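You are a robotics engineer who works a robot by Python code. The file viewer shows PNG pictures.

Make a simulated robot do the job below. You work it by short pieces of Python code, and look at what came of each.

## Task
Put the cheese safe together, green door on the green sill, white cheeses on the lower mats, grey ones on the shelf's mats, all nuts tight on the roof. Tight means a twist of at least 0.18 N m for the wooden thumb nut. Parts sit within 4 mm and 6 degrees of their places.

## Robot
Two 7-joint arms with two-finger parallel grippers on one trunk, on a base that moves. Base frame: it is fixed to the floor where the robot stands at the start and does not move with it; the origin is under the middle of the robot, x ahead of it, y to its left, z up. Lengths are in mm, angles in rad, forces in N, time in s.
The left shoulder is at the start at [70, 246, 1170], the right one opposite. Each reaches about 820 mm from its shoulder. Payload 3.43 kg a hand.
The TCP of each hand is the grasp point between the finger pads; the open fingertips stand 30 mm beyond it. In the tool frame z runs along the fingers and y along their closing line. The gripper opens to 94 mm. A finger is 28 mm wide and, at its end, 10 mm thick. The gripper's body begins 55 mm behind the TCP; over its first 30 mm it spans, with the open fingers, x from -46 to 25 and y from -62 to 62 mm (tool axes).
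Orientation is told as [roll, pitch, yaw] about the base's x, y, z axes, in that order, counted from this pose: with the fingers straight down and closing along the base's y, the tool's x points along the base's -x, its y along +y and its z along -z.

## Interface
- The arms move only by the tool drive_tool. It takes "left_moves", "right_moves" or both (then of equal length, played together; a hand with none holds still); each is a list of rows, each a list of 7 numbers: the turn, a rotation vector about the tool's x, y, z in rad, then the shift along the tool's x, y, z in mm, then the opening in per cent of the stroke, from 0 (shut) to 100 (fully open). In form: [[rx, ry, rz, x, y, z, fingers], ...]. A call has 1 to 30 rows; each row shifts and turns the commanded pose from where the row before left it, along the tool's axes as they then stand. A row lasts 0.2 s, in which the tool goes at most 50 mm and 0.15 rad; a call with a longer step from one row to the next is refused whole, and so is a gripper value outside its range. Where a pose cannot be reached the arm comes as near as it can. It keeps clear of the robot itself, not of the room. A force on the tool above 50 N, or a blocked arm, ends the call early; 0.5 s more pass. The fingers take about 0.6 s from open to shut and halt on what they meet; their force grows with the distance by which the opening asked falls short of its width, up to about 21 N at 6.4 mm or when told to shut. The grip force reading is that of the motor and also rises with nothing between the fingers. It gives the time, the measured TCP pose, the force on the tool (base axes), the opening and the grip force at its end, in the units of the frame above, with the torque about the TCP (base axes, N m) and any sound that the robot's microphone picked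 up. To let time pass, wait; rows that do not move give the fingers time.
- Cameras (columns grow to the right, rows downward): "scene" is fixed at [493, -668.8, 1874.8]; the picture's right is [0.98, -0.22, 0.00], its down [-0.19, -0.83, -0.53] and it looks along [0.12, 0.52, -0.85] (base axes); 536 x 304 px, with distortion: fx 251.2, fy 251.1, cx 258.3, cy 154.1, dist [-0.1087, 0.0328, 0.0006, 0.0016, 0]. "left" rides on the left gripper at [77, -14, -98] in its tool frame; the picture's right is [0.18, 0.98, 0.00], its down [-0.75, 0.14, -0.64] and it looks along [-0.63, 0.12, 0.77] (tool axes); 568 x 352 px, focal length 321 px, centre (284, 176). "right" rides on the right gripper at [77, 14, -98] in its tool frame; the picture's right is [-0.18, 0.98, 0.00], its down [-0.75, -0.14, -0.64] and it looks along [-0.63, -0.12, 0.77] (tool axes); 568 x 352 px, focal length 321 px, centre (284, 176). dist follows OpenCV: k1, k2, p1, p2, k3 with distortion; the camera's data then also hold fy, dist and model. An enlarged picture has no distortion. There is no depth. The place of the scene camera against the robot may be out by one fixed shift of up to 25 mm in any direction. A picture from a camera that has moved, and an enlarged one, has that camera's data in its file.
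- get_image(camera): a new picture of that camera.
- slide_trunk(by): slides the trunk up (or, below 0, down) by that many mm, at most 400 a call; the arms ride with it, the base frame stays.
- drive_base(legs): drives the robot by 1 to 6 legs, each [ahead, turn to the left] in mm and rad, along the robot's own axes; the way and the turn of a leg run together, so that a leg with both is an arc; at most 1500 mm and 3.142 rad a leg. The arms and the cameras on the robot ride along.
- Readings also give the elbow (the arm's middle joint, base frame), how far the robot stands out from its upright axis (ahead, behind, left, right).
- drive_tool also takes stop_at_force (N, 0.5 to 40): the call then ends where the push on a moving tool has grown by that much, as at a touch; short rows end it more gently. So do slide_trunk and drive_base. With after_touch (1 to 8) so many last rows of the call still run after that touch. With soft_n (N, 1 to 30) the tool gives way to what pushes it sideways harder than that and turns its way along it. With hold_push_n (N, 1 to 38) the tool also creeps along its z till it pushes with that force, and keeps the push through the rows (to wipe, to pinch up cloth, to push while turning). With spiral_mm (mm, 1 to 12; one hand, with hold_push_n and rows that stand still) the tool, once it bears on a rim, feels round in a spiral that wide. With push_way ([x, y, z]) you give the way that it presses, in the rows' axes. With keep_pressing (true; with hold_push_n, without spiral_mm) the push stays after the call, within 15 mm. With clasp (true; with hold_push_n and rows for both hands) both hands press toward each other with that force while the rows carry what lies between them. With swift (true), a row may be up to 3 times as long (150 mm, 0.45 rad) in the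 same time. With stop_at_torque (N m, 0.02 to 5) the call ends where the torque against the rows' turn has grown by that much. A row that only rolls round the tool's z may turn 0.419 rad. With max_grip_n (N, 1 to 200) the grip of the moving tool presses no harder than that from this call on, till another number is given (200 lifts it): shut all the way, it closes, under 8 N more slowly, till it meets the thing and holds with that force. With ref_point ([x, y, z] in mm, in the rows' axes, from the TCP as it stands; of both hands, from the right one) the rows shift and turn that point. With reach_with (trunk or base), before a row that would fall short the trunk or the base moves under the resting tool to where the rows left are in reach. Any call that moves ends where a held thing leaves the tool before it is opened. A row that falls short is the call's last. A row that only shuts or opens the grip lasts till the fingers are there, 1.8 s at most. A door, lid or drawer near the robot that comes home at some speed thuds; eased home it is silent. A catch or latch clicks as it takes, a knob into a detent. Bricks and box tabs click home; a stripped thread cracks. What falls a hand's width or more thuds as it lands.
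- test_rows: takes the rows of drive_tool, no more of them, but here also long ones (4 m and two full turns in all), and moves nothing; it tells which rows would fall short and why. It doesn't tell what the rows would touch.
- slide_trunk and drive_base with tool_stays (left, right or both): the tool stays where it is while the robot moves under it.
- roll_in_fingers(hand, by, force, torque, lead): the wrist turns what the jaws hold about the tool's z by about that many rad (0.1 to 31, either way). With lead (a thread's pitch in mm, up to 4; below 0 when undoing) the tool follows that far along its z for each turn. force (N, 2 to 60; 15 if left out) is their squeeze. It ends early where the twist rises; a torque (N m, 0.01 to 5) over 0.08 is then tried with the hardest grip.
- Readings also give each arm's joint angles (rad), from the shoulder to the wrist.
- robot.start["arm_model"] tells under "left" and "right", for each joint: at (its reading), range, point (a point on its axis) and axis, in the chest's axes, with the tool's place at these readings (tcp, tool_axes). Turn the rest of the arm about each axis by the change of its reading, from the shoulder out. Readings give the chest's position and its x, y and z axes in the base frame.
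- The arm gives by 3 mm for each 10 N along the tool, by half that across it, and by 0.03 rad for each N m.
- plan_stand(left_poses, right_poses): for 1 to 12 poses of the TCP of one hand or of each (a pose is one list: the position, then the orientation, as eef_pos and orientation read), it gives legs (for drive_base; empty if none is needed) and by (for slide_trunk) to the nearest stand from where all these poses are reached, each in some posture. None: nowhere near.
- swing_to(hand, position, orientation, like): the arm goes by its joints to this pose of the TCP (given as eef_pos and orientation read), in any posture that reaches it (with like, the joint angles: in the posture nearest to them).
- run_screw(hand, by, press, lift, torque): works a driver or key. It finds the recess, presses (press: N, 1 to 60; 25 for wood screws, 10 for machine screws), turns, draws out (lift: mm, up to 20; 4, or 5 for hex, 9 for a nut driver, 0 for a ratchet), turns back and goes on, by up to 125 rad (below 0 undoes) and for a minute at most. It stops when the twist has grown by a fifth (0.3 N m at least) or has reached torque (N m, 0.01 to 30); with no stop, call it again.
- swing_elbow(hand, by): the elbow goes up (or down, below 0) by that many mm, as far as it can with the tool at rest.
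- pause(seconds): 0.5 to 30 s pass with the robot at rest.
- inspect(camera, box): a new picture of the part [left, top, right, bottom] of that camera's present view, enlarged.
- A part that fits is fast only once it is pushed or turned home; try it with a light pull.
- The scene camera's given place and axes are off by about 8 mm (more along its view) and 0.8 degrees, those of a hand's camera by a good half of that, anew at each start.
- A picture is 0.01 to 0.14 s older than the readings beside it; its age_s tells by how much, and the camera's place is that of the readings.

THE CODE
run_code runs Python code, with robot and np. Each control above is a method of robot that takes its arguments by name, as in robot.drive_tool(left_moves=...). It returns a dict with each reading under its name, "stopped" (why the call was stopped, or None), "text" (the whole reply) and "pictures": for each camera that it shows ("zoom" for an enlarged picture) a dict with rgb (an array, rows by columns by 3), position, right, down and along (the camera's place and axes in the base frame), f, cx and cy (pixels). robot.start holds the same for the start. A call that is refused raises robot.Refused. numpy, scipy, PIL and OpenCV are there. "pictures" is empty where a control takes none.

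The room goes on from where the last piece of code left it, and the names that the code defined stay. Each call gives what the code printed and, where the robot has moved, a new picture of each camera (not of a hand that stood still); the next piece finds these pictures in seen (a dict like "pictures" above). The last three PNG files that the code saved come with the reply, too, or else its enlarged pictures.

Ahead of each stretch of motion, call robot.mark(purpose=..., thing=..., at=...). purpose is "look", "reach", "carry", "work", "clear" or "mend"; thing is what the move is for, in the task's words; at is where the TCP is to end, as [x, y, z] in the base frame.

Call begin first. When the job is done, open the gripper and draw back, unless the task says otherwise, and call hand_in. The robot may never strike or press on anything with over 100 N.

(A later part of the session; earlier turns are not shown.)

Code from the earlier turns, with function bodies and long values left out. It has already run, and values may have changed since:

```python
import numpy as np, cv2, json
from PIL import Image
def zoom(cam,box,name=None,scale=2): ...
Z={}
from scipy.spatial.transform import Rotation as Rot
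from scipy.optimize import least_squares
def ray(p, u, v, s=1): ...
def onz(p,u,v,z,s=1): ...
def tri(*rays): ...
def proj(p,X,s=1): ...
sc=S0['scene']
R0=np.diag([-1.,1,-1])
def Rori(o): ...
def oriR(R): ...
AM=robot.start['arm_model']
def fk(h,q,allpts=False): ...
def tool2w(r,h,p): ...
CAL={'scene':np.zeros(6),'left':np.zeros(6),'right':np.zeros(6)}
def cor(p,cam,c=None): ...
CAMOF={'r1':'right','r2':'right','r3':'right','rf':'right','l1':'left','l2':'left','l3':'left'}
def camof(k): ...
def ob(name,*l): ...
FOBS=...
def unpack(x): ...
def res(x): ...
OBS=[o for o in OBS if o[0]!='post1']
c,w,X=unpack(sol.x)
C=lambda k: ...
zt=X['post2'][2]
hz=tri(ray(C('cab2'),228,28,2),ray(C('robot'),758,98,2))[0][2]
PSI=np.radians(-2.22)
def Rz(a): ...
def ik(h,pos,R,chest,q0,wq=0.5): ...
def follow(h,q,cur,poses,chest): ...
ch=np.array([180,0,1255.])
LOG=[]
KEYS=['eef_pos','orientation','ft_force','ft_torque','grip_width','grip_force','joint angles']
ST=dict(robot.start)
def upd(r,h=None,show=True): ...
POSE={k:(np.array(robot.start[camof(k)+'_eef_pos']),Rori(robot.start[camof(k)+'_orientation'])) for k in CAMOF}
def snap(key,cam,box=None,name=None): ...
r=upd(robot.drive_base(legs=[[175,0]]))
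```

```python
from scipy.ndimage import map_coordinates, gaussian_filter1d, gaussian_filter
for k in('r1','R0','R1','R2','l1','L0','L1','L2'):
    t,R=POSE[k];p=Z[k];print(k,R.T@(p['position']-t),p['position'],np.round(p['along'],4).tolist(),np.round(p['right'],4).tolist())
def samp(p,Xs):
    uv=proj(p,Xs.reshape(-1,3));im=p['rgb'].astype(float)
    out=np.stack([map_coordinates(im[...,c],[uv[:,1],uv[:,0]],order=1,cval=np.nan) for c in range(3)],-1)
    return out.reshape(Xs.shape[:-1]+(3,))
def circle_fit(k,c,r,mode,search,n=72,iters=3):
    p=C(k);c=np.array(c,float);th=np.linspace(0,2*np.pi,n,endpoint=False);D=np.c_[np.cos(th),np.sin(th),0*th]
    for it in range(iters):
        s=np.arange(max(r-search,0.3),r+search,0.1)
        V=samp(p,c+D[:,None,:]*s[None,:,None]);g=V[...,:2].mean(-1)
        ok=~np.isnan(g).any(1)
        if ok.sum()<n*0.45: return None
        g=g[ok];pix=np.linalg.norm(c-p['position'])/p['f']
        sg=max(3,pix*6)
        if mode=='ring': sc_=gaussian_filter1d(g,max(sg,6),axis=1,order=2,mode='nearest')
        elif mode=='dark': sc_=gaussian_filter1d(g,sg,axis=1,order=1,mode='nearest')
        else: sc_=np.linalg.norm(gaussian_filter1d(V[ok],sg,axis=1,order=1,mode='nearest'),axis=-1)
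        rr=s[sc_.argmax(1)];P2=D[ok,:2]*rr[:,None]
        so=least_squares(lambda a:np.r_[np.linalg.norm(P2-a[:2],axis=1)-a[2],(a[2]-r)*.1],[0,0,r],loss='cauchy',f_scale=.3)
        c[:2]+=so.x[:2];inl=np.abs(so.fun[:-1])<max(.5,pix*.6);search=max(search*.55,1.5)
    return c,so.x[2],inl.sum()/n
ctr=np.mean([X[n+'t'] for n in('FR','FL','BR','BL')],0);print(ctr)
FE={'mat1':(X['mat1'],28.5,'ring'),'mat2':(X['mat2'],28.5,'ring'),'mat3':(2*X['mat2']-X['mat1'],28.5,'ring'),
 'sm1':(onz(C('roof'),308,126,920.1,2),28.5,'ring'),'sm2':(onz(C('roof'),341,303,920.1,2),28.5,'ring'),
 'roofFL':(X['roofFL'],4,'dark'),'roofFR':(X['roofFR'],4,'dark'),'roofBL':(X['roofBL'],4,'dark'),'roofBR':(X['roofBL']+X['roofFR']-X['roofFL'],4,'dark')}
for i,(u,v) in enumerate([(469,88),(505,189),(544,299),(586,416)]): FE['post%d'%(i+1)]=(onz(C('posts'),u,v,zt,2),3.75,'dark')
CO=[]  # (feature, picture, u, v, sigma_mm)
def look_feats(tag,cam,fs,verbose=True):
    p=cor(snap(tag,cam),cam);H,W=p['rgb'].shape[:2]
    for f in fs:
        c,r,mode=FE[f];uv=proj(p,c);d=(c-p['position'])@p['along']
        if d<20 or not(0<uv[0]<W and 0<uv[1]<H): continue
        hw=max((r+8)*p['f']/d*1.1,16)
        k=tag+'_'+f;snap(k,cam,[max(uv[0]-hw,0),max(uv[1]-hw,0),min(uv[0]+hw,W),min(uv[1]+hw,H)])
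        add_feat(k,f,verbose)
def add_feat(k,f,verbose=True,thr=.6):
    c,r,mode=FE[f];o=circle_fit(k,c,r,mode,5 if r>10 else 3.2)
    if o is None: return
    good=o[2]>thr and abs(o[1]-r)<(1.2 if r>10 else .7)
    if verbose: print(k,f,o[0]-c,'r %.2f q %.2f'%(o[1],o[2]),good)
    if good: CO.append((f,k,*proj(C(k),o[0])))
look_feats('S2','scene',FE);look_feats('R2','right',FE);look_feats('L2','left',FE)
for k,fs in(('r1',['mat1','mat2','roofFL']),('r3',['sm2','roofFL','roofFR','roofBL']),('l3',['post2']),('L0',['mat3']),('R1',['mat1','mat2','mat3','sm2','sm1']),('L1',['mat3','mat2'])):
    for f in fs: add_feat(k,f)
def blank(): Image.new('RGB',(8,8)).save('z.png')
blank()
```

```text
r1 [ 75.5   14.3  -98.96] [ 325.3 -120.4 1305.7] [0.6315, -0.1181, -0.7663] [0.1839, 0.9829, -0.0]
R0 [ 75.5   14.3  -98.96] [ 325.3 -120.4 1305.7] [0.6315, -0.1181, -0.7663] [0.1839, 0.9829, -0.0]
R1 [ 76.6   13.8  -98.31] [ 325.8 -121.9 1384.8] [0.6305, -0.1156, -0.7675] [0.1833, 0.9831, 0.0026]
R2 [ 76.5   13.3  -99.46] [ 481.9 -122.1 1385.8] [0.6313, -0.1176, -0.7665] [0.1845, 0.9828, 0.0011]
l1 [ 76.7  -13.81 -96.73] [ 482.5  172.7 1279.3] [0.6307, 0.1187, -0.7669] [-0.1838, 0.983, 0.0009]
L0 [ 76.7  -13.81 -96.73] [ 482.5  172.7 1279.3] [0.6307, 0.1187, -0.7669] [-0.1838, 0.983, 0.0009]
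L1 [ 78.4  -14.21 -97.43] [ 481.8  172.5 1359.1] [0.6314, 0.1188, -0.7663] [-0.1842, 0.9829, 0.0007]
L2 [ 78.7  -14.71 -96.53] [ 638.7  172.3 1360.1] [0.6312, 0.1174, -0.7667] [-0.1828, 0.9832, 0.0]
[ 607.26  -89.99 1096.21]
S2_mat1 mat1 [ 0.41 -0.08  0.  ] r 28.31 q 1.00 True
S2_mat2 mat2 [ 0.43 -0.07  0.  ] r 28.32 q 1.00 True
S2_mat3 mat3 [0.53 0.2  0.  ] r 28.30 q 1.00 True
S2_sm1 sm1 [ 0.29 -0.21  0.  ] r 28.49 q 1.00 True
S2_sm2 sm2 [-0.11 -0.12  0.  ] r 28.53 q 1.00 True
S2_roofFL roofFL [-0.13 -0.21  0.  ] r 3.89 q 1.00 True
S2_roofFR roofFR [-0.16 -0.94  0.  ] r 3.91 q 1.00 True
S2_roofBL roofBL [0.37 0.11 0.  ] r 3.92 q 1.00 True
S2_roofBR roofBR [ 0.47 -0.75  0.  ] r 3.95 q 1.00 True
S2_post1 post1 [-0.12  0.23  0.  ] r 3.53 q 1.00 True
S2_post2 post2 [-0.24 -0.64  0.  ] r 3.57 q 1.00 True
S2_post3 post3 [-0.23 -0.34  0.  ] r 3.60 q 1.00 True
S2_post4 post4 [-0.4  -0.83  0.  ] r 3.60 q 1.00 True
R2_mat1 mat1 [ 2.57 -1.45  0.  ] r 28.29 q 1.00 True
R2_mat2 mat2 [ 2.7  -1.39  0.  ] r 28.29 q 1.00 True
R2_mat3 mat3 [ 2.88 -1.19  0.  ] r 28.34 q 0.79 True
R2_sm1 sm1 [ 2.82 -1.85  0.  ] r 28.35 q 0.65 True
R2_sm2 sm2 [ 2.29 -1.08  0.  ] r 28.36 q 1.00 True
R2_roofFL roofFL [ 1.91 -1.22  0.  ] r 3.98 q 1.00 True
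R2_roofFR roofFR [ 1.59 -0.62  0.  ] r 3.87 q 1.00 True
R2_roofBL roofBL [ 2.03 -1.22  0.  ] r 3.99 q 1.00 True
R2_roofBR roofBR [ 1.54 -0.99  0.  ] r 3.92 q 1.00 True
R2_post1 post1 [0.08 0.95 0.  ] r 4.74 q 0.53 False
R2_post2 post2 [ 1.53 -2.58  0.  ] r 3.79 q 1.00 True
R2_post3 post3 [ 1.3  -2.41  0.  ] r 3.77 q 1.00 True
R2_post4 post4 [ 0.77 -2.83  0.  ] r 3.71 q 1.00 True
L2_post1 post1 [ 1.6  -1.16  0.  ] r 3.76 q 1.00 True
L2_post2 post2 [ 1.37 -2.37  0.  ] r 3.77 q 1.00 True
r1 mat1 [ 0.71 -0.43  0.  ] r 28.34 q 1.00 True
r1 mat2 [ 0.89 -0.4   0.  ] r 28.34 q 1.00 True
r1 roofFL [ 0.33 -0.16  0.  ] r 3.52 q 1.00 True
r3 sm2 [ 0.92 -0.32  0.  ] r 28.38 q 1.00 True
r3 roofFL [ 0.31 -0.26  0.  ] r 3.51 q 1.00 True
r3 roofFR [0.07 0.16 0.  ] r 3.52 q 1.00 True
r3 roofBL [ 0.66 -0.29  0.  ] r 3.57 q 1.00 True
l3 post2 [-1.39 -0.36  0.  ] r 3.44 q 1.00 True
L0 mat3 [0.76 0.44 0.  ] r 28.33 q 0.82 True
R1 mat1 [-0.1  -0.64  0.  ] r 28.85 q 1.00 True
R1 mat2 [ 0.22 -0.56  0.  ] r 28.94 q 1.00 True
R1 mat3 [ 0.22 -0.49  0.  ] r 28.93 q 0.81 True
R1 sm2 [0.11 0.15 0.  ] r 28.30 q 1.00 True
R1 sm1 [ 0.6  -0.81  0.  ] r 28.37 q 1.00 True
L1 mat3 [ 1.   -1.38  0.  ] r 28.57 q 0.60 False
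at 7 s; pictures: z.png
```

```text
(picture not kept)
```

```python
def camA(p):
    A=np.array([p['right'],p['down'],p['along']]).T;U,_,Vt=np.linalg.svd(A);return U@Vt
NOMA={'right':camA({'right':[-.1839,.9829,0],'down':[-.7538,-.1410,-.6419],'along':[-.6309,-.118,.7668]}),
      'left':camA({'right':[.1839,.9829,0],'down':[-.7538,.1410,-.6419],'along':[-.6309,.118,.7668]})}
NOMP={'right':np.array([77,14,-98.]),'left':np.array([77,-14,-98.])}
def viewid(k): return (camof(k),)+tuple(Z[k]['position']) if camof(k)!='scene' else ('scene',)
def viewpose(k):
    h=camof(k);t,R=POSE[k];Rc=camA(Z[k])@NOMA[h].T
    Rm=R@Rot.from_rotvec(.5*Rot.from_matrix(R.T@Rc).as_rotvec()).as_matrix()
    return .5*(t+Z[k]['position']-Rm@NOMP[h]),Rm
VN={}   # per view pose correction
def tcp_of(k,vn=None):
    t,R=viewpose(k);n=VN.get(viewid(k),np.zeros(6)) if vn is None else vn
    return t+n[:3],Rot.from_rotvec(n[3:]).as_matrix()@R
def mkcam(k,t,R,c):
    h=camof(k);q=dict(Z[k]);A=R@NOMA[h]
    q['position']=t+R@NOMP[h]+A@c[:3];q['right'],q['down'],q['along']=(A@Rot.from_rotvec(c[3:]).as_matrix()).T
    return q
def C(k):
    h=camof(k)
    return cor(Z[k],h) if h=='scene' else mkcam(k,*tcp_of(k),CAL[h])
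def Ctool(k): return mkcam(k,np.zeros(3),np.eye(3),CAL[camof(k)])
for f in FE: X.setdefault(f,FE[f][0].copy())
FG=np.array([13.2,47,30.])
EXTRA=[]
def BA(verbose=True):
    global FG
    obs=[(n,k,(u+.5)/2-.5,(v+.5)/2-.5,.8,0) for n,k,u,v in OBS if n not in FE]+[(n,k,u,v,0,.15) for n,k,u,v in CO]
    nm=sorted({o[0] for o in obs});ix={n:i for i,n in enumerate(nm)}
    ks=sorted({o[1] for o in obs}|{o[0] for o in FOBS})
    vs=sorted({viewid(k) for k in ks if camof(k)!='scene'});vi={v:i for i,v in enumerate(vs)}
    rep={viewid(k):k for k in ks};VP={v:viewpose(rep[v]) for v in vs}
    ov=np.array([vi.get(viewid(o[1]),len(vs)) for o in obs]);op=np.array([ix[o[0]] for o in obs])
    xy=np.array([[(o[2]-Z[o[1]]['cx'])/Z[o[1]]['f'],(o[3]-Z[o[1]]['cy'])/Z[o[1]]['f']] for o in obs])
    sg=np.array([o[4]/Z[o[1]]['f'] if o[4] else max(o[5]/np.linalg.norm(X[o[0]]-Z[o[1]]['position']),(.3 if Z[o[1]]['f']<330 else .12)/320) for o in obs])
    pre=[(v[0]=='right' and v[1]<330 and v[3]>1300 and v[2]<-115 and v[2]>-125) or (v[0]=='left' and abs(v[1]-482)<2 and abs(v[2]-172.6)<1) for v in vs]
    n0=24+6*len(vs)
    def un(x): return {'scene':x[:6],'left':x[6:12],'right':x[12:18]},x[18:21],x[21:24],x[24:n0].reshape(-1,6),x[n0:].reshape(-1,3)
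    def f(x):
        c,fg,od,vn,P=un(x);Cp=[];CA=[];TP={}
        Rn=Rot.from_rotvec(vn[:,3:]).as_matrix();Rc={h:Rot.from_rotvec(c[h][3:]).as_matrix() for h in c}
        for i,v in enumerate(vs):
            t,R=VP[v];t=t+vn[i,:3];R=Rn[i]@R;h=v[0]
            if pre[i]: t=Rz(od[2])@t+[od[0],od[1],0];R=Rz(od[2])@R
            TP[v]=(t,R);A=R@NOMA[h];Cp.append(t+R@NOMP[h]+A@c[h][:3]);CA.append(A@Rc[h])
        A=camA(sc);Cp.append(sc['position']+A@c['scene'][:3]);CA.append(A@Rc['scene'])
        Cp=np.array(Cp);CA=np.array(CA)
        d=np.einsum('nij,ni->nj',CA[ov],P[op]-Cp[ov]);r=list(((d[:,:2]/d[:,2:]-xy)/sg[:,None]).ravel())
        for k,h,sx,sy,o,u,v in FOBS:
            vv=viewid('r1' if h=='right' else 'l1');t,R=TP[vv];W=t+R@np.array([sx*(14 if o else fg[0]),sy*(fg[1]+7*o),fg[2]])
            j=len(vs) if o else vi[vv];d=CA[j].T@(W-Cp[j]);p=Z[k]
            r+=list((np.array([p['f']*d[0]/d[2]+p['cx'],p['f']*d[1]/d[2]+p['cy']])*2+.5-[u,v])/(7 if o else 3))
        r+=list(c['scene']/[15,15,15,.01,.01,.01])+list(c['left']/[4,4,4,.008,.008,.008])+list(c['right']/[4,4,4,.008,.008,.008])
        r+=list((fg-[13.5,47.3,30])/[1,.7,.7])+list(od/[1,1,.001])+list((vn/[.45,.45,.45,.0008,.0008,.0008]).ravel())
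        Y={n:P[ix[n]] for n in nm}
        for n in('FR','FL','BR','BL'):
            r+=list((Y[n+'b']-Y[n+'t'])[:2]/0.2);r+=[(Y[n+'b'][2]-Y['FRb'][2])/.3,(Y[n+'t'][2]-Y['FRt'][2])/.2]
        r+=list((Y['FRb']+Y['BLb']-Y['FLb']-Y['BRb'])/.1)+[(Y['FLb']-Y['FRb'])@(Y['BRb']-Y['FRb'])/200/.1]
        r+=list(((Y['FRb']+Y['BLb'])/2-Y['mat2'])[:2]/.15)
        r+=list((Y['roofFR']+Y['roofBL']-Y['roofFL']-Y['roofBR'])/.1)
        for a,b in(('FL','FR'),('FR','BR')): r+=[(np.linalg.norm(Y['roof'+a]-Y['roof'+b])-np.linalg.norm(Y[a+'b']-Y[b+'b']))/.1]
        for g,s in((['mat1','mat2','mat3'],.05),(['sill_r','sill_l'],.3),(['slate_br','slate_bl','slate_fr'],.3),(['sm1','sm2'],.05),(['shelf_fl','shelf_fr','shelf_bl','shelf_br'],.3),(['roofFL','roofFR','roofBL'],.05),(['p1_tl','p2_tl','p2_tr'],.3),(['post1','post2','post3','post4'],.05)):
            r+=[(Y[n][2]-Y[g[0]][2])/s for n in g[1:]]
        for e in EXTRA: r+=list(e(Y))
        return np.array(r)
    x0=np.r_[CAL['scene'],CAL['left'],CAL['right'],FG,0,0,0,np.zeros(6*len(vs)),np.concatenate([X[n] for n in nm])]
    so=least_squares(f,x0,loss='soft_l1',x_scale='jac',max_nfev=40)
    c,FG,od,vn,P=un(so.x)
    for h in c: CAL[h]=c[h].copy()
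    for i,v in enumerate(vs):
        VN[v]=vn[i].copy()
        if pre[i]: t=VP[v][0];VN[v][:3]+=Rz(od[2])@t-t+[od[0],od[1],0];VN[v][5]+=od[2]
    for n in nm: X[n]=P[ix[n]].copy()
    for n in FE: FE[n]=(X[n].copy(),)+FE[n][1:]
    cov=np.linalg.pinv(so.jac.T@so.jac);sd=np.sqrt(np.diag(cov))
    if verbose:
        for i,h in enumerate(c): print(h,c[h][:3],np.degrees(c[h][3:]),'sd',sd[6*i:6*i+3])
        print('fg',FG,'odo',od[:2],od[2]*1e3,'rms',np.sqrt(np.mean(so.fun**2)))
        rr=so.fun[:2*len(obs)].reshape(-1,2);print('bad',[(obs[i][:2],rr[i].round(1).tolist()) for i in range(len(obs)) if np.abs(rr[i]).max()>3])
        for n in nm:
            if n in FE or n in('FRt','FLt','BRt','BLt','FRb'): print(n,X[n],sd[n0+3*ix[n]:n0+3*ix[n]+3])
        print('psi',np.degrees(np.arctan2(*(X['FLt']-X['FRt'])[:2]*[-1,1])),np.linalg.norm(X['FLt']-X['FRt']),np.linalg.norm(X['BRt']-X['FRt']),'mats',np.degrees(np.arctan2(*(X['mat3']-X['mat1'])[:2]*[-1,1])),'roof',np.degrees(np.arctan2(*(X['roofFL']-X['roofFR'])[:2]*[-1,1])))
    return vs,vn
vs,vn=BA()
for v,n in zip(vs,vn): print(v[0],n[:3],n[3:]*1e3)
Z['pt']=snap('R2p','right',[250,150,400,230],'a.png')
Z['pt2']=snap('L2p','left',[0,30,130,120],'b.png')
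```

```text
scene [ 6.66 -2.39 20.74] [-0.11  0.19  0.42] sd [2.3  1.87 2.53]
left [-1.76 -3.51 -4.14] [-0.23  0.13  0.33] sd [0.53 0.65 1.19]
right [ 1.31 -3.97 -2.83] [-0.24 -0.56 -0.3 ] sd [0.34 0.56 1.16]
fg [13.39 47.57 30.  ] odo [ 1.7  -0.24] -0.11756272179843517 rms 0.4739402594102243
bad []
BLt [ 698.61   19.73 1096.56] [0.89 0.57 1.27]
BRt [ 689.42 -208.8  1096.56] [0.95 0.77 1.28]
FLt [ 529.39   26.53 1096.46] [0.81 0.62 1.29]
FRb [ 520.24 -202.    930.44] [0.87 0.72 1.6 ]
FRt [ 520.52 -201.99 1096.57] [0.9  0.7  1.27]
mat1 [ 606.79 -156.77  935.07] [0.83 0.61 1.54]
mat2 [609.4  -91.15 935.07] [0.8  0.54 1.54]
mat3 [612.02 -25.39 935.07] [0.81 0.57 1.54]
post1 [ 812.56    5.68 1056.48] [1.01 0.59 1.42]
post2 [ 809.77  -64.17 1056.48] [1.04 0.66 1.42]
post3 [ 807.01 -133.71 1056.48] [1.06 0.7  1.42]
post4 [ 804.24 -203.27 1056.48] [1.09 0.79 1.42]
roofBL [ 820.19 -313.58  924.76] [1.2  1.04 1.63]
roofBR [ 811.16 -542.16  924.76] [1.45 1.61 1.63]
roofFL [ 650.98 -306.72  924.76] [0.98 0.92 1.63]
roofFR [ 641.95 -535.29  924.75] [1.28 1.53 1.63]
sm1 [ 553.23 -298.04  921.03] [0.98 0.88 1.59]
sm2 [ 548.2  -417.24  921.03] [1.13 1.21 1.59]
psi -2.2240428979770117 228.69337909530626 169.03675763156215 mats -2.2774596578636612 roof -2.262172730502694
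left [0.12 0.04 0.19] [-0.09 -0.17  0.15]
left [-0.14  0.01 -0.13] [ 0.13  0.12 -0.12]
right [-0.03 -0.4  -0.3 ] [-0.2  -0.   -0.22]
right [0.08 0.23 0.14] [ 0.25 -0.18  0.08]
right [-0.05  0.03  0.08] [-0.09  0.12  0.07]
at 7 s; pictures: a.png, b.png
```

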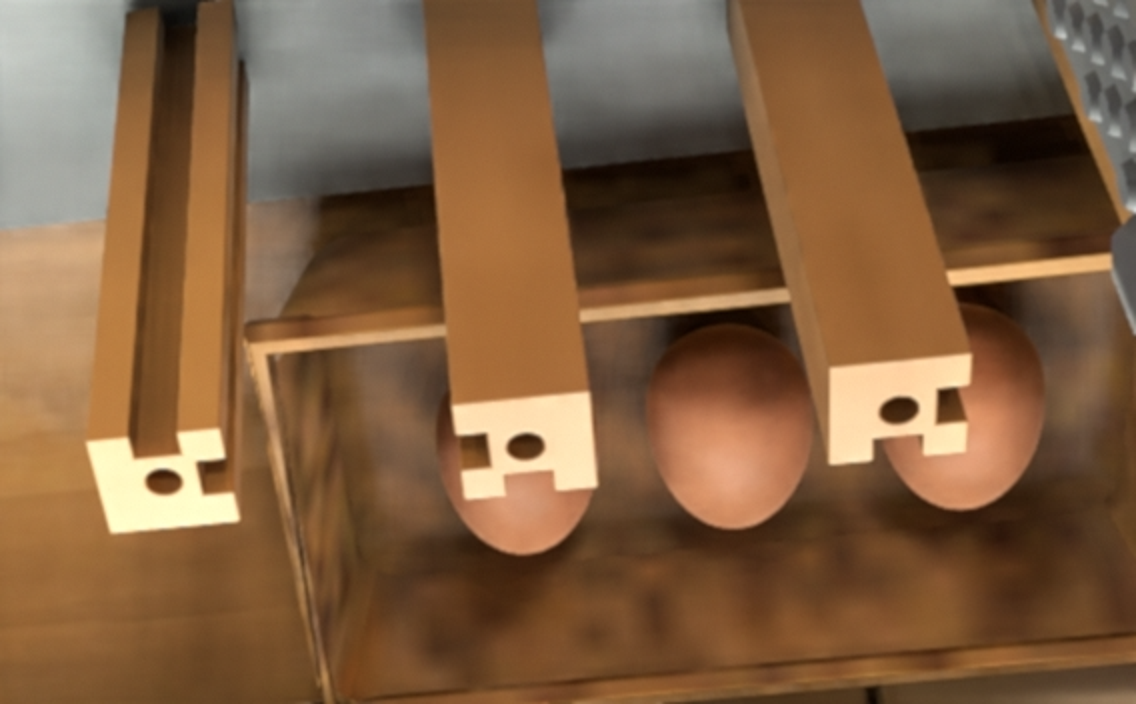

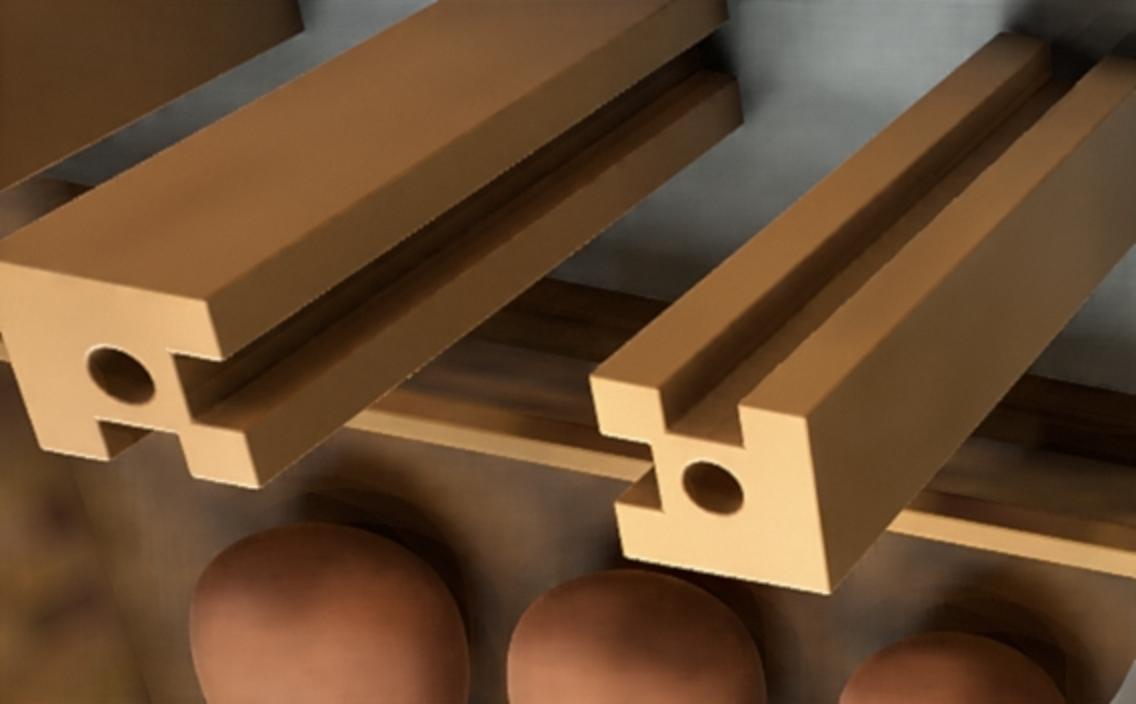

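```python
print(robot.test_rows(right_moves=[[0,0,1.57,-500,0,0,100]])['text'].split('\n')[0])
for u,v in[(591,376),(807,415),(830,593),(623,557),(659,386),(739,405),(664,431),(744,447)]: print(onz(C('L2p'),u,v,X['post1'][2],2)-X['post1'])
for u,v in[(88,441),(219,429),(239,521),(110,532)]: print(onz(C('R2p'),u,v,X['post4'][2],2)-X['post4'])
for u,v in[(1120,55),(1008,32)]: print(onz(C('L2p'),u,v,911,2)-X['post1'])
PSI=np.radians(-2.26)
def RY(yaw,pitch=0,roll=0): return Rz(yaw)@Rot.from_euler('xy',[roll,pitch]).as_matrix()@R0
def meas(h): return np.array(ST[h+'_eef_pos'],float),Rori(ST[h+'_orientation'])
CMD={h:viewpose(k) for h,k in(('right','R2'),('left','L2'))}
GR={'left':100.,'right':100.}
def pct(w): return float(np.clip(w/94*100,0,100))
def path(p0,Ra,wps,Rb=None,rad=40,vmax=45,wmax=.135,rot=(0,1),ease=True,nmin=1):
    """flowing path through wps; the turn to Rb runs over the share rot of the way"""
    P=[np.array(p0,float)]+[np.array(w,float) for w in wps];D=[P[0]]
    rads=rad if hasattr(rad,'__len__') else [rad]*len(P)
    for i in range(1,len(P)-1):
        a,b=P[i]-P[i-1],P[i+1]-P[i];la,lb=np.linalg.norm(a),np.linalg.norm(b)
        ra=min(rads[i-1],la*(.5 if i>1 else .95));rb=min(rads[i-1],lb*(.5 if i<len(P)-2 else .95))
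        s,e=P[i]-a/la*ra,P[i]+b/lb*rb
        D+=[(1-t)**2*s+2*t*(1-t)*P[i]+t*t*e for t in np.linspace(0,1,12)]
    D.append(P[-1]);D=np.array(D);L=np.r_[0,np.cumsum(np.linalg.norm(np.diff(D,axis=0),axis=1))]
    Rb=Ra if Rb is None else Rb;rv=Rot.from_matrix(Ra.T@Rb).as_rotvec();ang=np.linalg.norm(rv)
    u=np.linspace(0,1,401);pos=np.c_[[np.interp(u*L[-1],L,D[:,i]) for i in range(3)]].T
    w=np.clip((u-rot[0])/(rot[1]-rot[0]),0,1)
    cost=np.r_[0,np.cumsum(np.maximum(np.maximum(L[-1]/400/vmax,np.diff(w)*ang/wmax),1e-9))]
    n=max(nmin,int(np.ceil(cost[-1]+(1.5 if ease and cost[-1]>1 else 0))))
    sp=np.ones(n)
    if ease and n>=3: sp[0]=.55;sp[-1]=.3;sp[-2]=.7
    uu=np.interp(np.cumsum(sp)/sp.sum()*cost[-1],cost,u)
    return [(np.array([np.interp(t,u,pos[:,i]) for i in range(3)]),Ra@Rot.from_rotvec(rv*np.interp(t,u,w)).as_matrix()) for t in uu]
def torows(h,poses,g=None):
    p,R=CMD[h];rows=[];gs=np.full(len(poses),GR[h]) if g is None else (np.array(g,float) if hasattr(g,'__len__') else np.full(len(poses),g))
    for (q,Q),gg in zip(poses,gs):
        rows.append([float(x) for x in np.r_[Rot.from_matrix(R.T@Q).as_rotvec(),R.T@(q-p),gg]]);p,R=q,Q
    return rows
def drive(h,poses,g=None,show=True,**kw):
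    rows=torows(h,poses,g);r=robot.drive_tool(**{h+'_moves':rows},**kw);upd(r,h,show)
    GR[h]=rows[-1][6]
    if r['stopped'] or 'hold_push_n' in kw or 'soft_n' in kw: CMD[h]=meas(h)
    else: CMD[h]=poses[-1]
    if show: t,R=meas(h);print('  rows',len(rows),'meas-target',t-poses[-1][0],Rot.from_matrix(R@poses[-1][1].T).as_rotvec()*1e3)
    return r
def plan(h,wps,Rb=None,**kw): return path(*CMD[h],wps,Rb,**kw)
def test(h,poses,g=None): print(robot.test_rows(**{h+'_moves':torows(h,poses,g)})['text'].split('\n')[0])
RP=RY(PSI-np.pi/2)
P=plan('right',[[X['post4'][0]-20,X['post4'][1],1200],[*X['post4'][:2],1125]],RP,rad=60,rot=(0,.9));test('right',P);print(len(P),CMD)
```

```text
right hand would fall short: row 1 (row 1: joint 7 at its end (1 is at the shoulder); short by 257.0 mm and 0.803 rad; no clear posture reaches the last pose from here; it does with the base 450.0 mm ahead and 0.0 to the left; with reach_with the robot looks for a place from which the rows are in reach)
[-13.33 -12.07   0.  ]
[-12.73  13.67   0.  ]
[12.93 12.28  0.  ]
[ 12.25 -13.65   0.  ]
[-13.46  -3.96   0.  ]
[-12.6    5.44   0.  ]
[-7.25 -4.62  0.  ]
[-6.78  4.98  0.  ]
[-13.48 -11.86   0.  ]
[-12.21  13.22   0.  ]
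[13.11 12.13  0.  ]
[ 11.72 -13.39   0.  ]
[ -11.38    5.84 -145.48]
[ -11.87  -12.52 -145.48]
every row is in reach
15 {'right': (array([ 558.74, -135.66, 1287.12]), array([[-1.,  0.,  0.],
       [ 0.,  1.,  0.],
       [-0.,  0., -1.]])), 'left': (array([ 716.56,  186.78, 1262.86]), array([[-1.,  0.,  0.],
       [ 0.,  1.,  0.],
       [-0.,  0., -1.]]))}
at 7 s; pictures: scene
```

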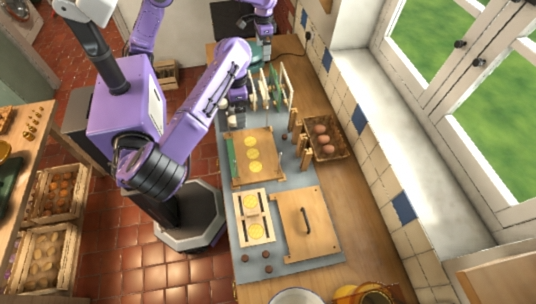

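```python
robot.mark(purpose='reach',thing='corner post of the cheese safe',at=[*X['post4'][:2].round(),1050])
r=drive('right',P,np.linspace(100,pct(56),len(P)))
look_feats('R3','right',FE)
vs,vn=BA()
snap('R3','right',name='a.png');
```

```text
t 11.3 stopped: None
  right eef_pos=[803.7, -203.4, 1124.4] orientation=[-0.003, -0.001, -1.61] ft_force=[0.0, -0.2, -0.1] ft_torque=[-0.02, 0.0, -0.02] grip_width=55.6 grip_force=0.0 joint angles=[1.99, 0.33, 0.899, 0.941, 1.682, 1.712, -1.63]
  >> right joints allow a turn about the tool's z of: [4.712, -1.396] | stops so far: 1
  rows 15 meas-target [-0.54 -0.13 -0.6 ] [-0.88  3.04  0.24]
R3_mat1 mat1 [ 1.16 -1.13  0.  ] r 28.28 q 0.78 True
R3_sm1 sm1 [ 1.13 -0.74  0.  ] r 28.37 q 0.92 True
R3_sm2 sm2 [ 1.1  -0.63  0.  ] r 28.39 q 0.65 True
R3_roofFL roofFL [ 0.92 -0.76  0.  ] r 3.91 q 1.00 True
R3_roofFR roofFR [ 2.74 -0.22  0.  ] r 3.73 q 0.54 False
R3_roofBL roofBL [ 0.16 -0.58  0.  ] r 3.96 q 1.00 True
R3_roofBR roofBR [-1.2  -1.75  0.  ] r 4.07 q 0.33 False
R3_post4 post4 [ 0.67 -0.64  0.  ] r 3.64 q 1.00 True
scene [ 6.75 -1.32 18.34] [-0.1   0.18  0.49] sd [1.98 1.75 1.77]
left [-1.98 -3.51 -4.39] [-0.24  0.2   0.36] sd [0.47 0.62 1.07]
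right [ 1.38 -3.79 -3.39] [-0.19 -0.62 -0.27] sd [0.3  0.52 0.95]
fg [13.42 47.69 30.  ] odo [ 1.26 -0.19] -0.15769906170711803 rms 0.47297659913814105
bad []
BLt [ 698.73   19.65 1096.06] [0.58 0.51 1.04]
BRt [ 689.27 -209.53 1096.07] [0.5  0.5  1.06]
FLt [ 529.18   26.69 1095.97] [0.67 0.59 1.06]
FRb [ 519.75 -202.52  929.39] [0.57 0.51 1.19]
FRt [ 520.07 -202.5  1096.08] [0.66 0.51 1.04]
mat1 [ 606.53 -157.23  934.05] [0.45 0.41 1.09]
mat2 [609.21 -91.42 934.05] [0.47 0.43 1.09]
mat3 [611.89 -25.48 934.05] [0.53 0.5  1.09]
post1 [ 813.09    5.44 1055.64] [0.59 0.48 1.04]
post2 [ 810.28  -64.55 1055.64] [0.56 0.52 1.04]
post3 [ 807.44 -134.29 1055.64] [0.51 0.5  1.04]
post4 [ 804.64 -204.09 1055.64] [0.44 0.5  1.04]
roofBL [ 820.18 -314.64  923.71] [0.51 0.6  1.15]
roofBR [ 810.92 -543.91  923.72] [0.76 0.89 1.16]
roofFL [ 650.66 -307.69  923.71] [0.46 0.5  1.15]
roofFR [ 641.38 -536.95  923.7 ] [0.74 0.83 1.15]
sm1 [ 552.62 -298.84  920.03] [0.53 0.51 1.16]
sm2 [ 547.47 -418.46  920.03] [0.63 0.66 1.16]
psi -2.275525840653833 229.3781182370738 169.33891915205527 mats -2.332947243341763 roof -2.3159505889369343
at 11 s; pictures: scene, right, a.png
```

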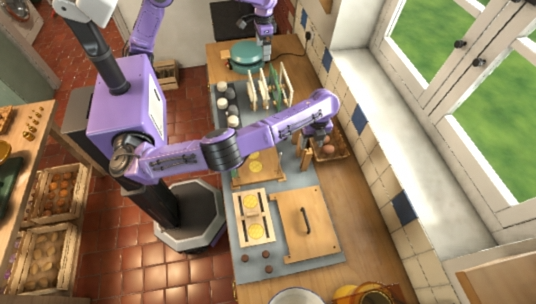

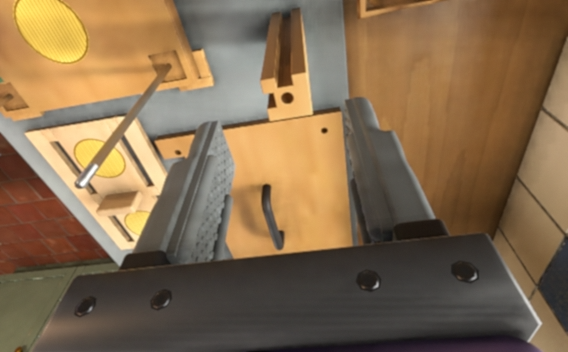

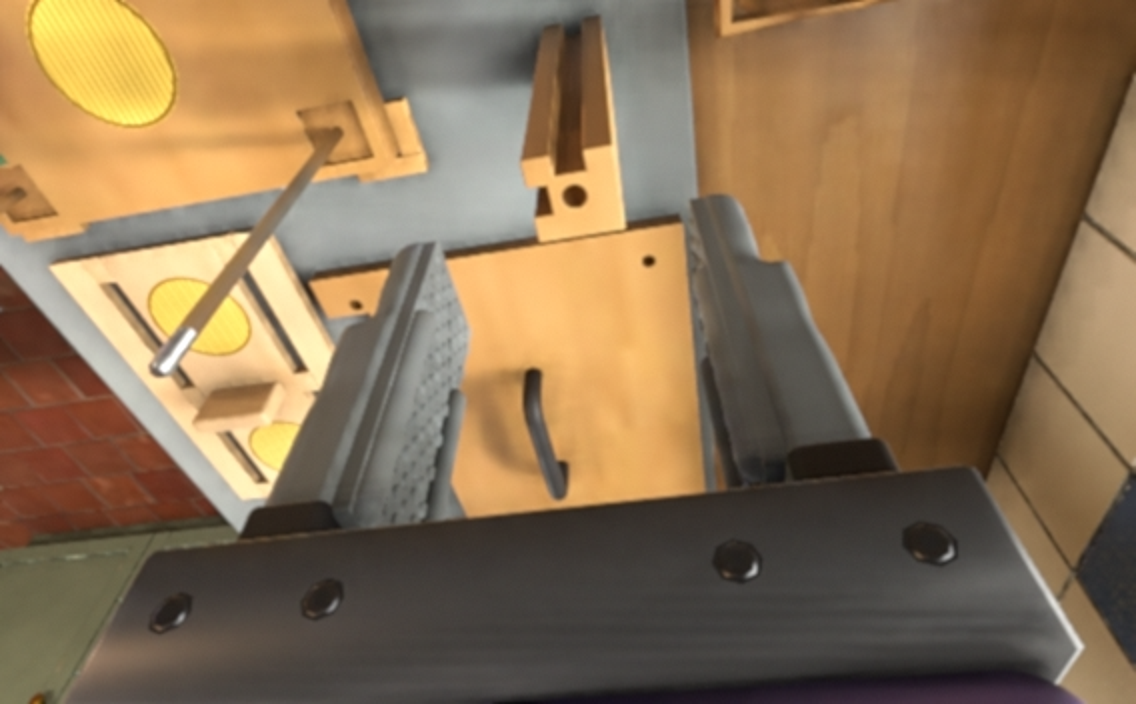

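```python
def box_at(k,Xp,hw):
    uv=proj(C(k),Xp);H,W=Z[k]['rgb'].shape[:2]
    return [max(uv[0]-hw,0),max(uv[1]-hw*.62,0),min(uv[0]+hw,W),min(uv[1]+hw*.62,H)]
def overlay(k,pts=(),lines=(),name='a.png',s=2,cam=None):
    p=cam or C(k);im=cv2.resize(Z[k]['rgb'],None,fx=s,fy=s,interpolation=cv2.INTER_CUBIC)
    for L in lines:
        uv=proj(p,np.array(L),s);cv2.polylines(im,[np.round(uv*16).astype(np.int32)],False,(0,255,255),1,cv2.LINE_AA,4)
    for q in pts:
        u,v=proj(p,q,s);cv2.drawMarker(im,(int(round(u)),int(round(v))),(255,0,255),cv2.MARKER_CROSS,12,1)
    Image.fromarray(im).save(name)
def circ(c,r,R=np.eye(3)): return [np.array(c)+R@[r*np.cos(t),r*np.sin(t),0] for t in np.linspace(0,2*np.pi,33)]
snap('R3rod','right',box_at('R3',X['BRt']-[0,0,8],45));overlay('R3rod',[X['BRt']],[circ(X['BRt']-[0,0,15],3)],'a.png')
t,R=tcp_of('R3');print('tcp',t,Rot.from_matrix(R@RP.T).as_rotvec()*1e3,'cmd',CMD['right'][0])
off=t-CMD['right'][0]
P=plan('right',[np.r_[X['post4'][:2],1046]-off*[1,1,0]],RP,vmax=30)
r=drive('right',P)
r=drive('right',[P[-1]],0)
snap('R4','right',name='b.png');
```

```text
tcp [ 804.33 -203.67 1125.22] [-1.03  4.44  0.49] cmd [ 804.24 -203.27 1125.  ]
t 12.8 stopped: None
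  right eef_pos=[804.7, -204.3, 1045.6] orientation=[-0.003, -0.001, -1.61] ft_force=[-0.3, 0.3, 0.4] ft_torque=[0.03, 0.02, 0.03] grip_width=55.6 grip_force=0.0 joint angles=[1.857, 0.351, 0.913, 0.974, 1.67, 1.548, -1.534]
  >> right joints allow a turn about the tool's z of: [4.538, -1.396] | stops so far: 1
  rows 5 meas-target [ 0.15 -0.61 -0.4 ] [-0.88  3.04  0.24]
t 13.7 stopped: None
  right eef_pos=[805.1, -204.4, 1046.0] orientation=[-0.008, -0.001, -1.61] ft_force=[0.1, -0.3, -0.9] ft_torque=[-0.02, 0.01, -0.01] grip_width=29.5 grip_force=20.9 joint angles=[1.855, 0.349, 0.913, 0.969, 1.67, 1.552, -1.538]
  >> right joints allow a turn about the tool's z of: [4.538, -1.396] | stops so far: 1
  rows 1 meas-target [ 0.55 -0.71  0.  ] [-0.68  8.03  0.24]
at 14 s; pictures: scene, right, a.png, b.png
```

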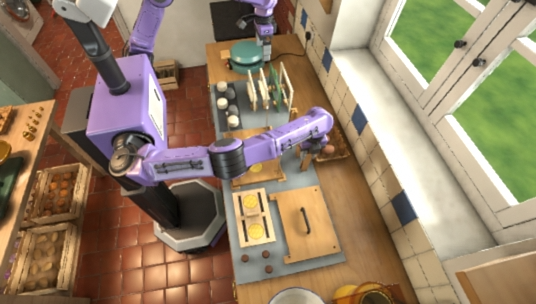

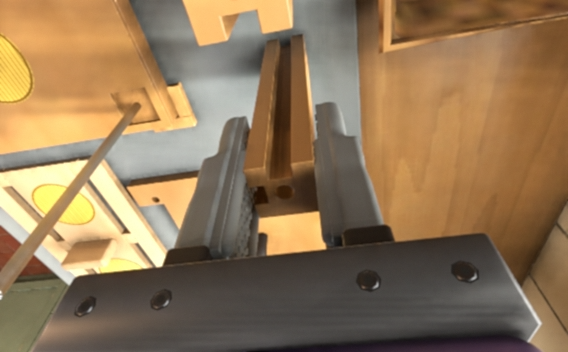

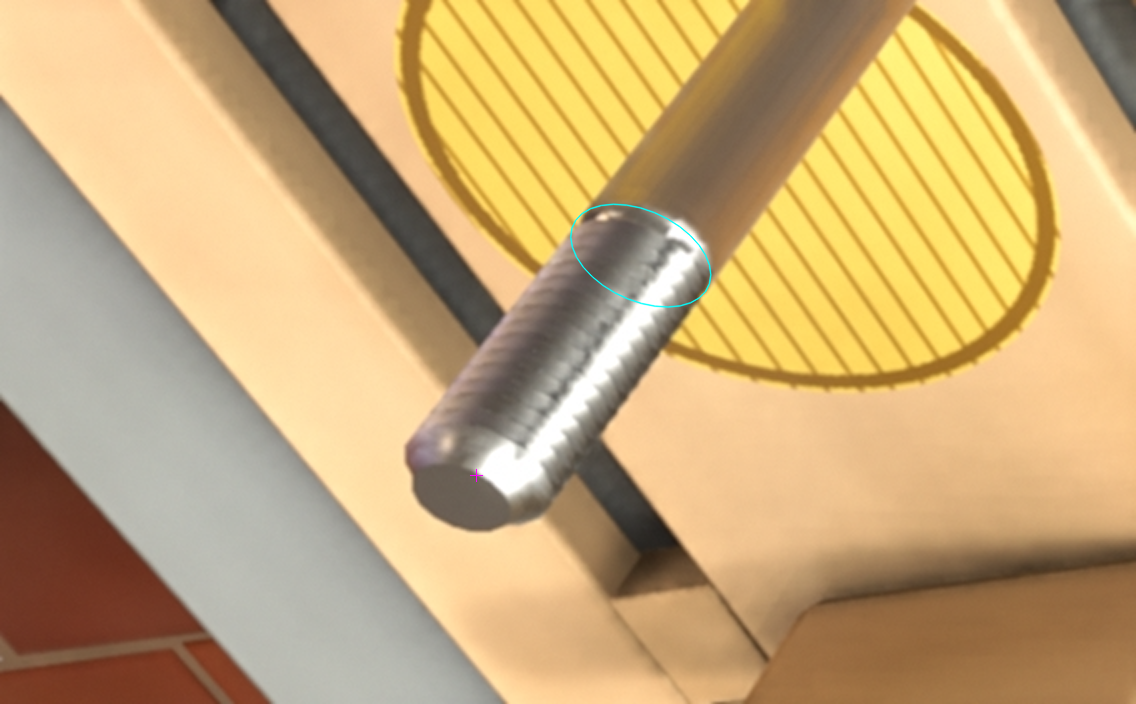

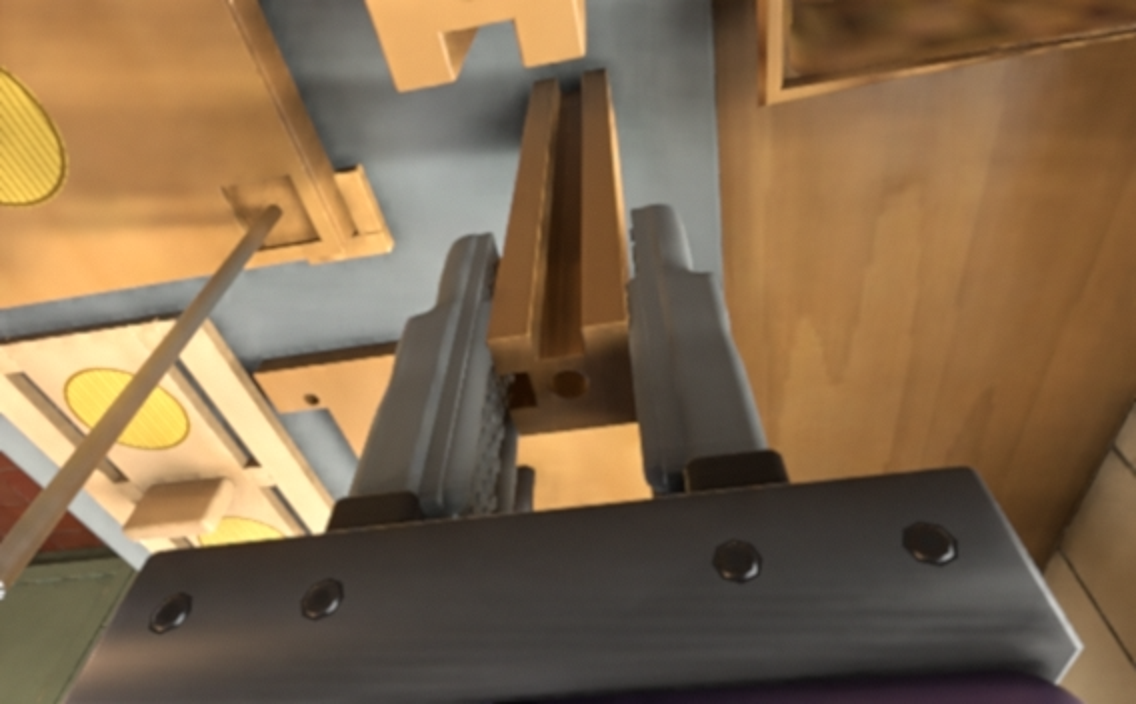

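```python
def post_lines(top,R,L=145,a=12.9):
    cs=[np.array(top)+R@[sx*a,sy*a,0] for sx,sy in((1,1),(1,-1),(-1,-1),(-1,1),(1,1))]
    dz=R@[0,0,-L]
    return [cs,[c+dz for c in cs]]+[[c,c+dz] for c in cs[:4]]
snap('R4g','right',[215,85,365,235],'a.png')
snap('R4p','right',[225,25,345,225]);overlay('R4p',[],post_lines(X['post4'],Rz(PSI)),'b.png')
snap('S4','scene',box_at('S2',X['post4'],22),'c.png')
```

```text
at 14 s; pictures: a.png, b.png, c.png
```

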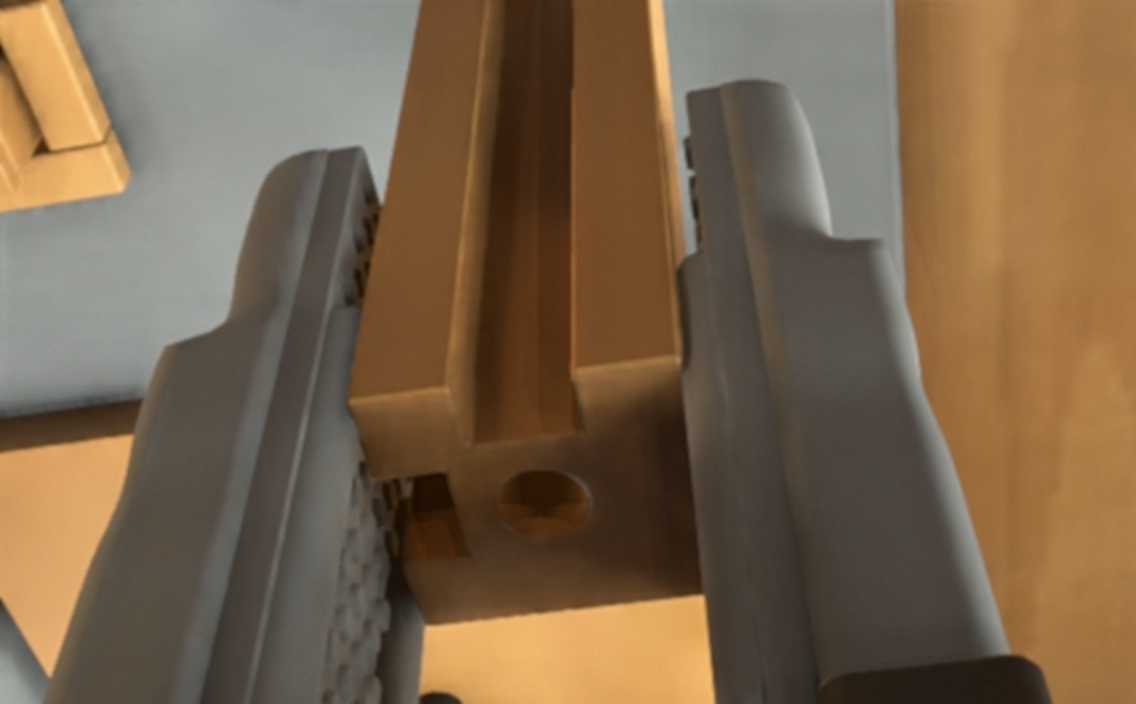

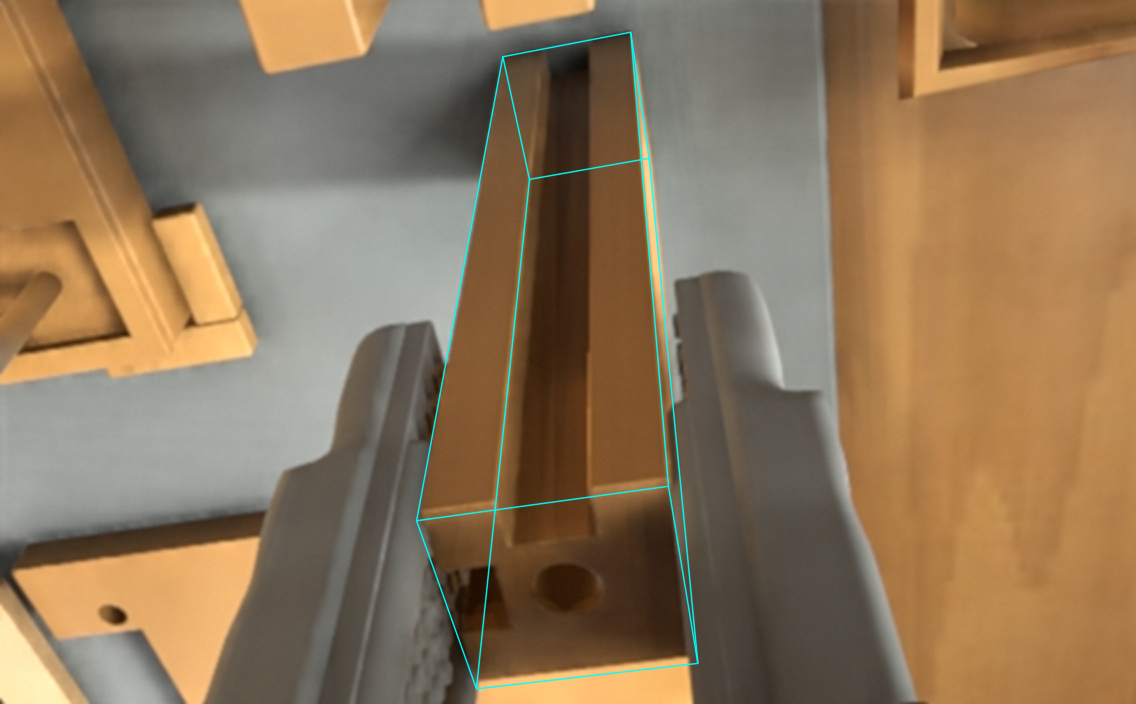

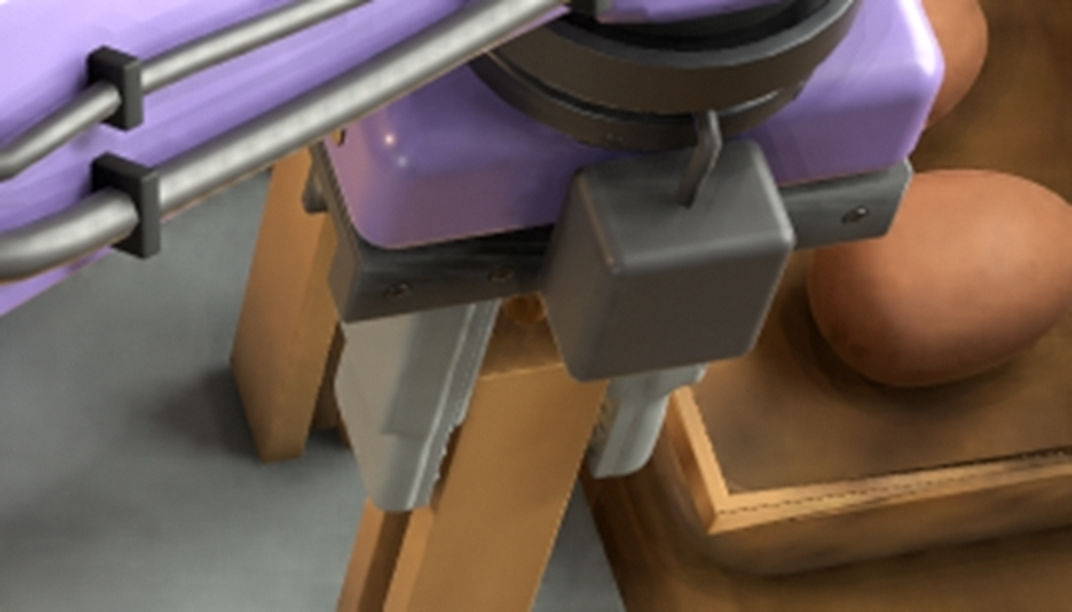

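```python
def edge_fit(cams,model,x0,sd,search=(2.0,1.0,.6),verbose=False):
    """model(x) -> list of (cam index, P0, P1); search in mm"""
    x=np.array(x0,float);x0=x.copy();sd=np.array(sd,float)
    for s in search:
        data=[]
        for j,(ci,A,B) in enumerate(model(x)):
            p=cams[ci];H,W=p['rgb'].shape[:2];a,b=proj(p,A),proj(p,B);ln=np.linalg.norm(b-a)
            n=int(np.clip(ln/5,4,24));nrm=np.array([a[1]-b[1],b[0]-a[0]])/ln;im=p['rgb'].astype(float)
            for t in np.linspace(0,1,n):
                Pt=A+(B-A)*t;uv=proj(p,Pt);ppm=p['f']/((Pt-p['position'])@p['along'])
                sp=max(s*ppm,1.5);ss=np.arange(-sp-3,sp+3.01,.25);q=uv+ss[:,None]*nrm
                if q.min()<1 or q[:,0].max()>W-2 or q[:,1].max()>H-2: continue
                tg=(b-a)/ln
                V=np.mean([np.stack([map_coordinates(im[...,c],[q[:,1]+o*tg[1],q[:,0]+o*tg[0]],order=1) for c in range(3)],-1) for o in(-1.5,0,1.5)],0)
                g=np.linalg.norm(gaussian_filter1d(V,4,axis=0,order=1,mode='nearest'),axis=-1)*4
                g[np.abs(ss)>sp]=0;i=g.argmax()
                if g[i]<2.5 or g[i-1]==0 or g[i+1]==0: continue
                data.append((j,ci,q[i],ppm,n))
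        def f(x):
            M=model(x);L={}
            r=[]
            for j,ci,q,ppm,n in data:
                if j not in L:
                    a,b=proj(cams[ci],M[j][1]),proj(cams[ci],M[j][2]);L[j]=(a,np.array([a[1]-b[1],b[0]-a[0]])/np.linalg.norm(b-a))
                r.append((q-L[j][0])@L[j][1]/max(ppm*.12,.4)/np.sqrt(max(n/4,1)))
            return np.r_[r,(x-x0)/sd]
        so=least_squares(f,x,loss='cauchy',f_scale=1.5,x_scale=sd);x=so.x
    e=np.sqrt(np.diag(np.linalg.pinv(so.jac.T@so.jac)))
    if verbose:
        js=np.array([d[0] for d in data]);print('edges',[(int(j),int((js==j).sum()),round(float(np.median(so.fun[:len(js)][js==j])),1)) for j in np.unique(js)])
    return x,e
PA=12.85;PL=145.
def held_post(k,ztop,verbose=True,name=None):
    """post in the tool frame: top centre, turn"""
    cam=Ctool(k)
    def pose(x): return x[:3],Rot.from_rotvec(x[3:6]).as_matrix()
    def model(x):
        t,R=pose(x);F=lambda a,b,c:t+R@np.array([a,b,c],float);a=PA
        return [(0,F(a,-a,55),F(a,-a,PL-3)),(0,F(a,a,55),F(a,a,PL-3)),(0,F(a,-a+1,PL),F(a,-6,PL)),(0,F(a,6,PL),F(a,a-1,PL)),
                (0,F(-a,-a+1.5,0),F(-a,a-2.5,0)),(0,F(a,-a,1),F(a,-a,15)),(0,F(a,-a+1,0),F(a,-6,0)),(0,F(a,6,0),F(a,a-1,0))]
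    x,e=edge_fit([cam],model,[0,0,ztop,0,0,0],[1,.6,.5,.01,.02,.02],verbose=verbose)
    t,R=pose(x);bot=t+R@[0,0,PL]
    print('post top',t,'bottom',bot,'turn mrad',x[3:]*1e3,'sd',e[:3],e[3:]*1e3)
    if name: overlay(k,[],[[a,b] for _,a,b in model(x)],name,cam=cam)
    return bot,R
X['BRt'][2]
RODZ=1097.7
ROD={n:(X[n+'t'][:2]+X[n+'b'][:2])/2 for n in('FR','FL','BR','BL')}
held_post('R4p',-10)
robot.mark(purpose='carry',thing='corner post of the cheese safe',at=[*ROD['BR'].round(),1066])
P=plan('right',[[803,-204,1258],[*ROD['BR'],1243]],RP,rad=75)
r=drive('right',P)
look_feats('R5','right',FE)
snap('R5p','right',[225,25,345,225]);bot,Rp=held_post('R5p',-10,name='a.png')
snap('S5','scene',box_at('S2',[*ROD['BR'],1105],18),'b.png')
```

```text
edges [(0, 20, 0.1), (1, 19, -0.2), (2, 4, -0.1), (3, 4, -0.2), (4, 18, 0.1), (5, 7, 0.1), (6, 5, -0.2), (7, 5, -0.0)]
post top [ 0.87  0.03 -9.26] bottom [  0.44   0.58 135.74] turn mrad [-3.83 -2.96  3.85] sd [0.2  0.11 0.24] [1.07 1.01 4.02]
t 16.0 stopped: None
  right eef_pos=[688.8, -209.2, 1241.6] orientation=[-0.003, -0.002, -1.607] ft_force=[0.4, 0.4, -1.0] ft_torque=[0.03, -0.03, -0.01] grip_width=29.5 grip_force=20.6 joint angles=[2.431, 0.593, 0.873, 1.496, 1.672, 1.848, -1.484]
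  >> right joints allow a turn about the tool's z of: [4.538, -1.396] | stops so far: 1
  rows 9 meas-target [-0.47  0.32 -1.4 ] [-1.89  3.07  3.24]
R5_sm1 sm1 [-1.1   0.43  0.  ] r 28.54 q 1.00 True
R5_sm2 sm2 [-1.15  0.09  0.  ] r 28.60 q 0.44 False
R5_roofFL roofFL [-0.88 -1.38  0.  ] r 3.63 q 0.49 False
R5_roofFR roofFR [ 0.55 -1.61  0.  ] r 4.57 q 0.50 False
R5_roofBL roofBL [-1.25  1.04  0.  ] r 3.99 q 1.00 True
R5_roofBR roofBR [-1.05  1.32  0.  ] r 3.93 q 1.00 True
edges [(0, 19, 0.7), (1, 19, -0.4), (2, 4, -0.6), (3, 4, 0.0), (4, 18, 0.1), (5, 7, 0.2), (6, 5, -0.3), (7, 5, -0.0)]
post top [ 0.77  0.01 -9.15] bottom [  0.29   0.59 135.85] turn mrad [-4.04 -3.31 -0.51] sd [0.21 0.11 0.26] [1.17 1.07 4.19]
at 16 s; pictures: scene, right, a.png, b.png
```

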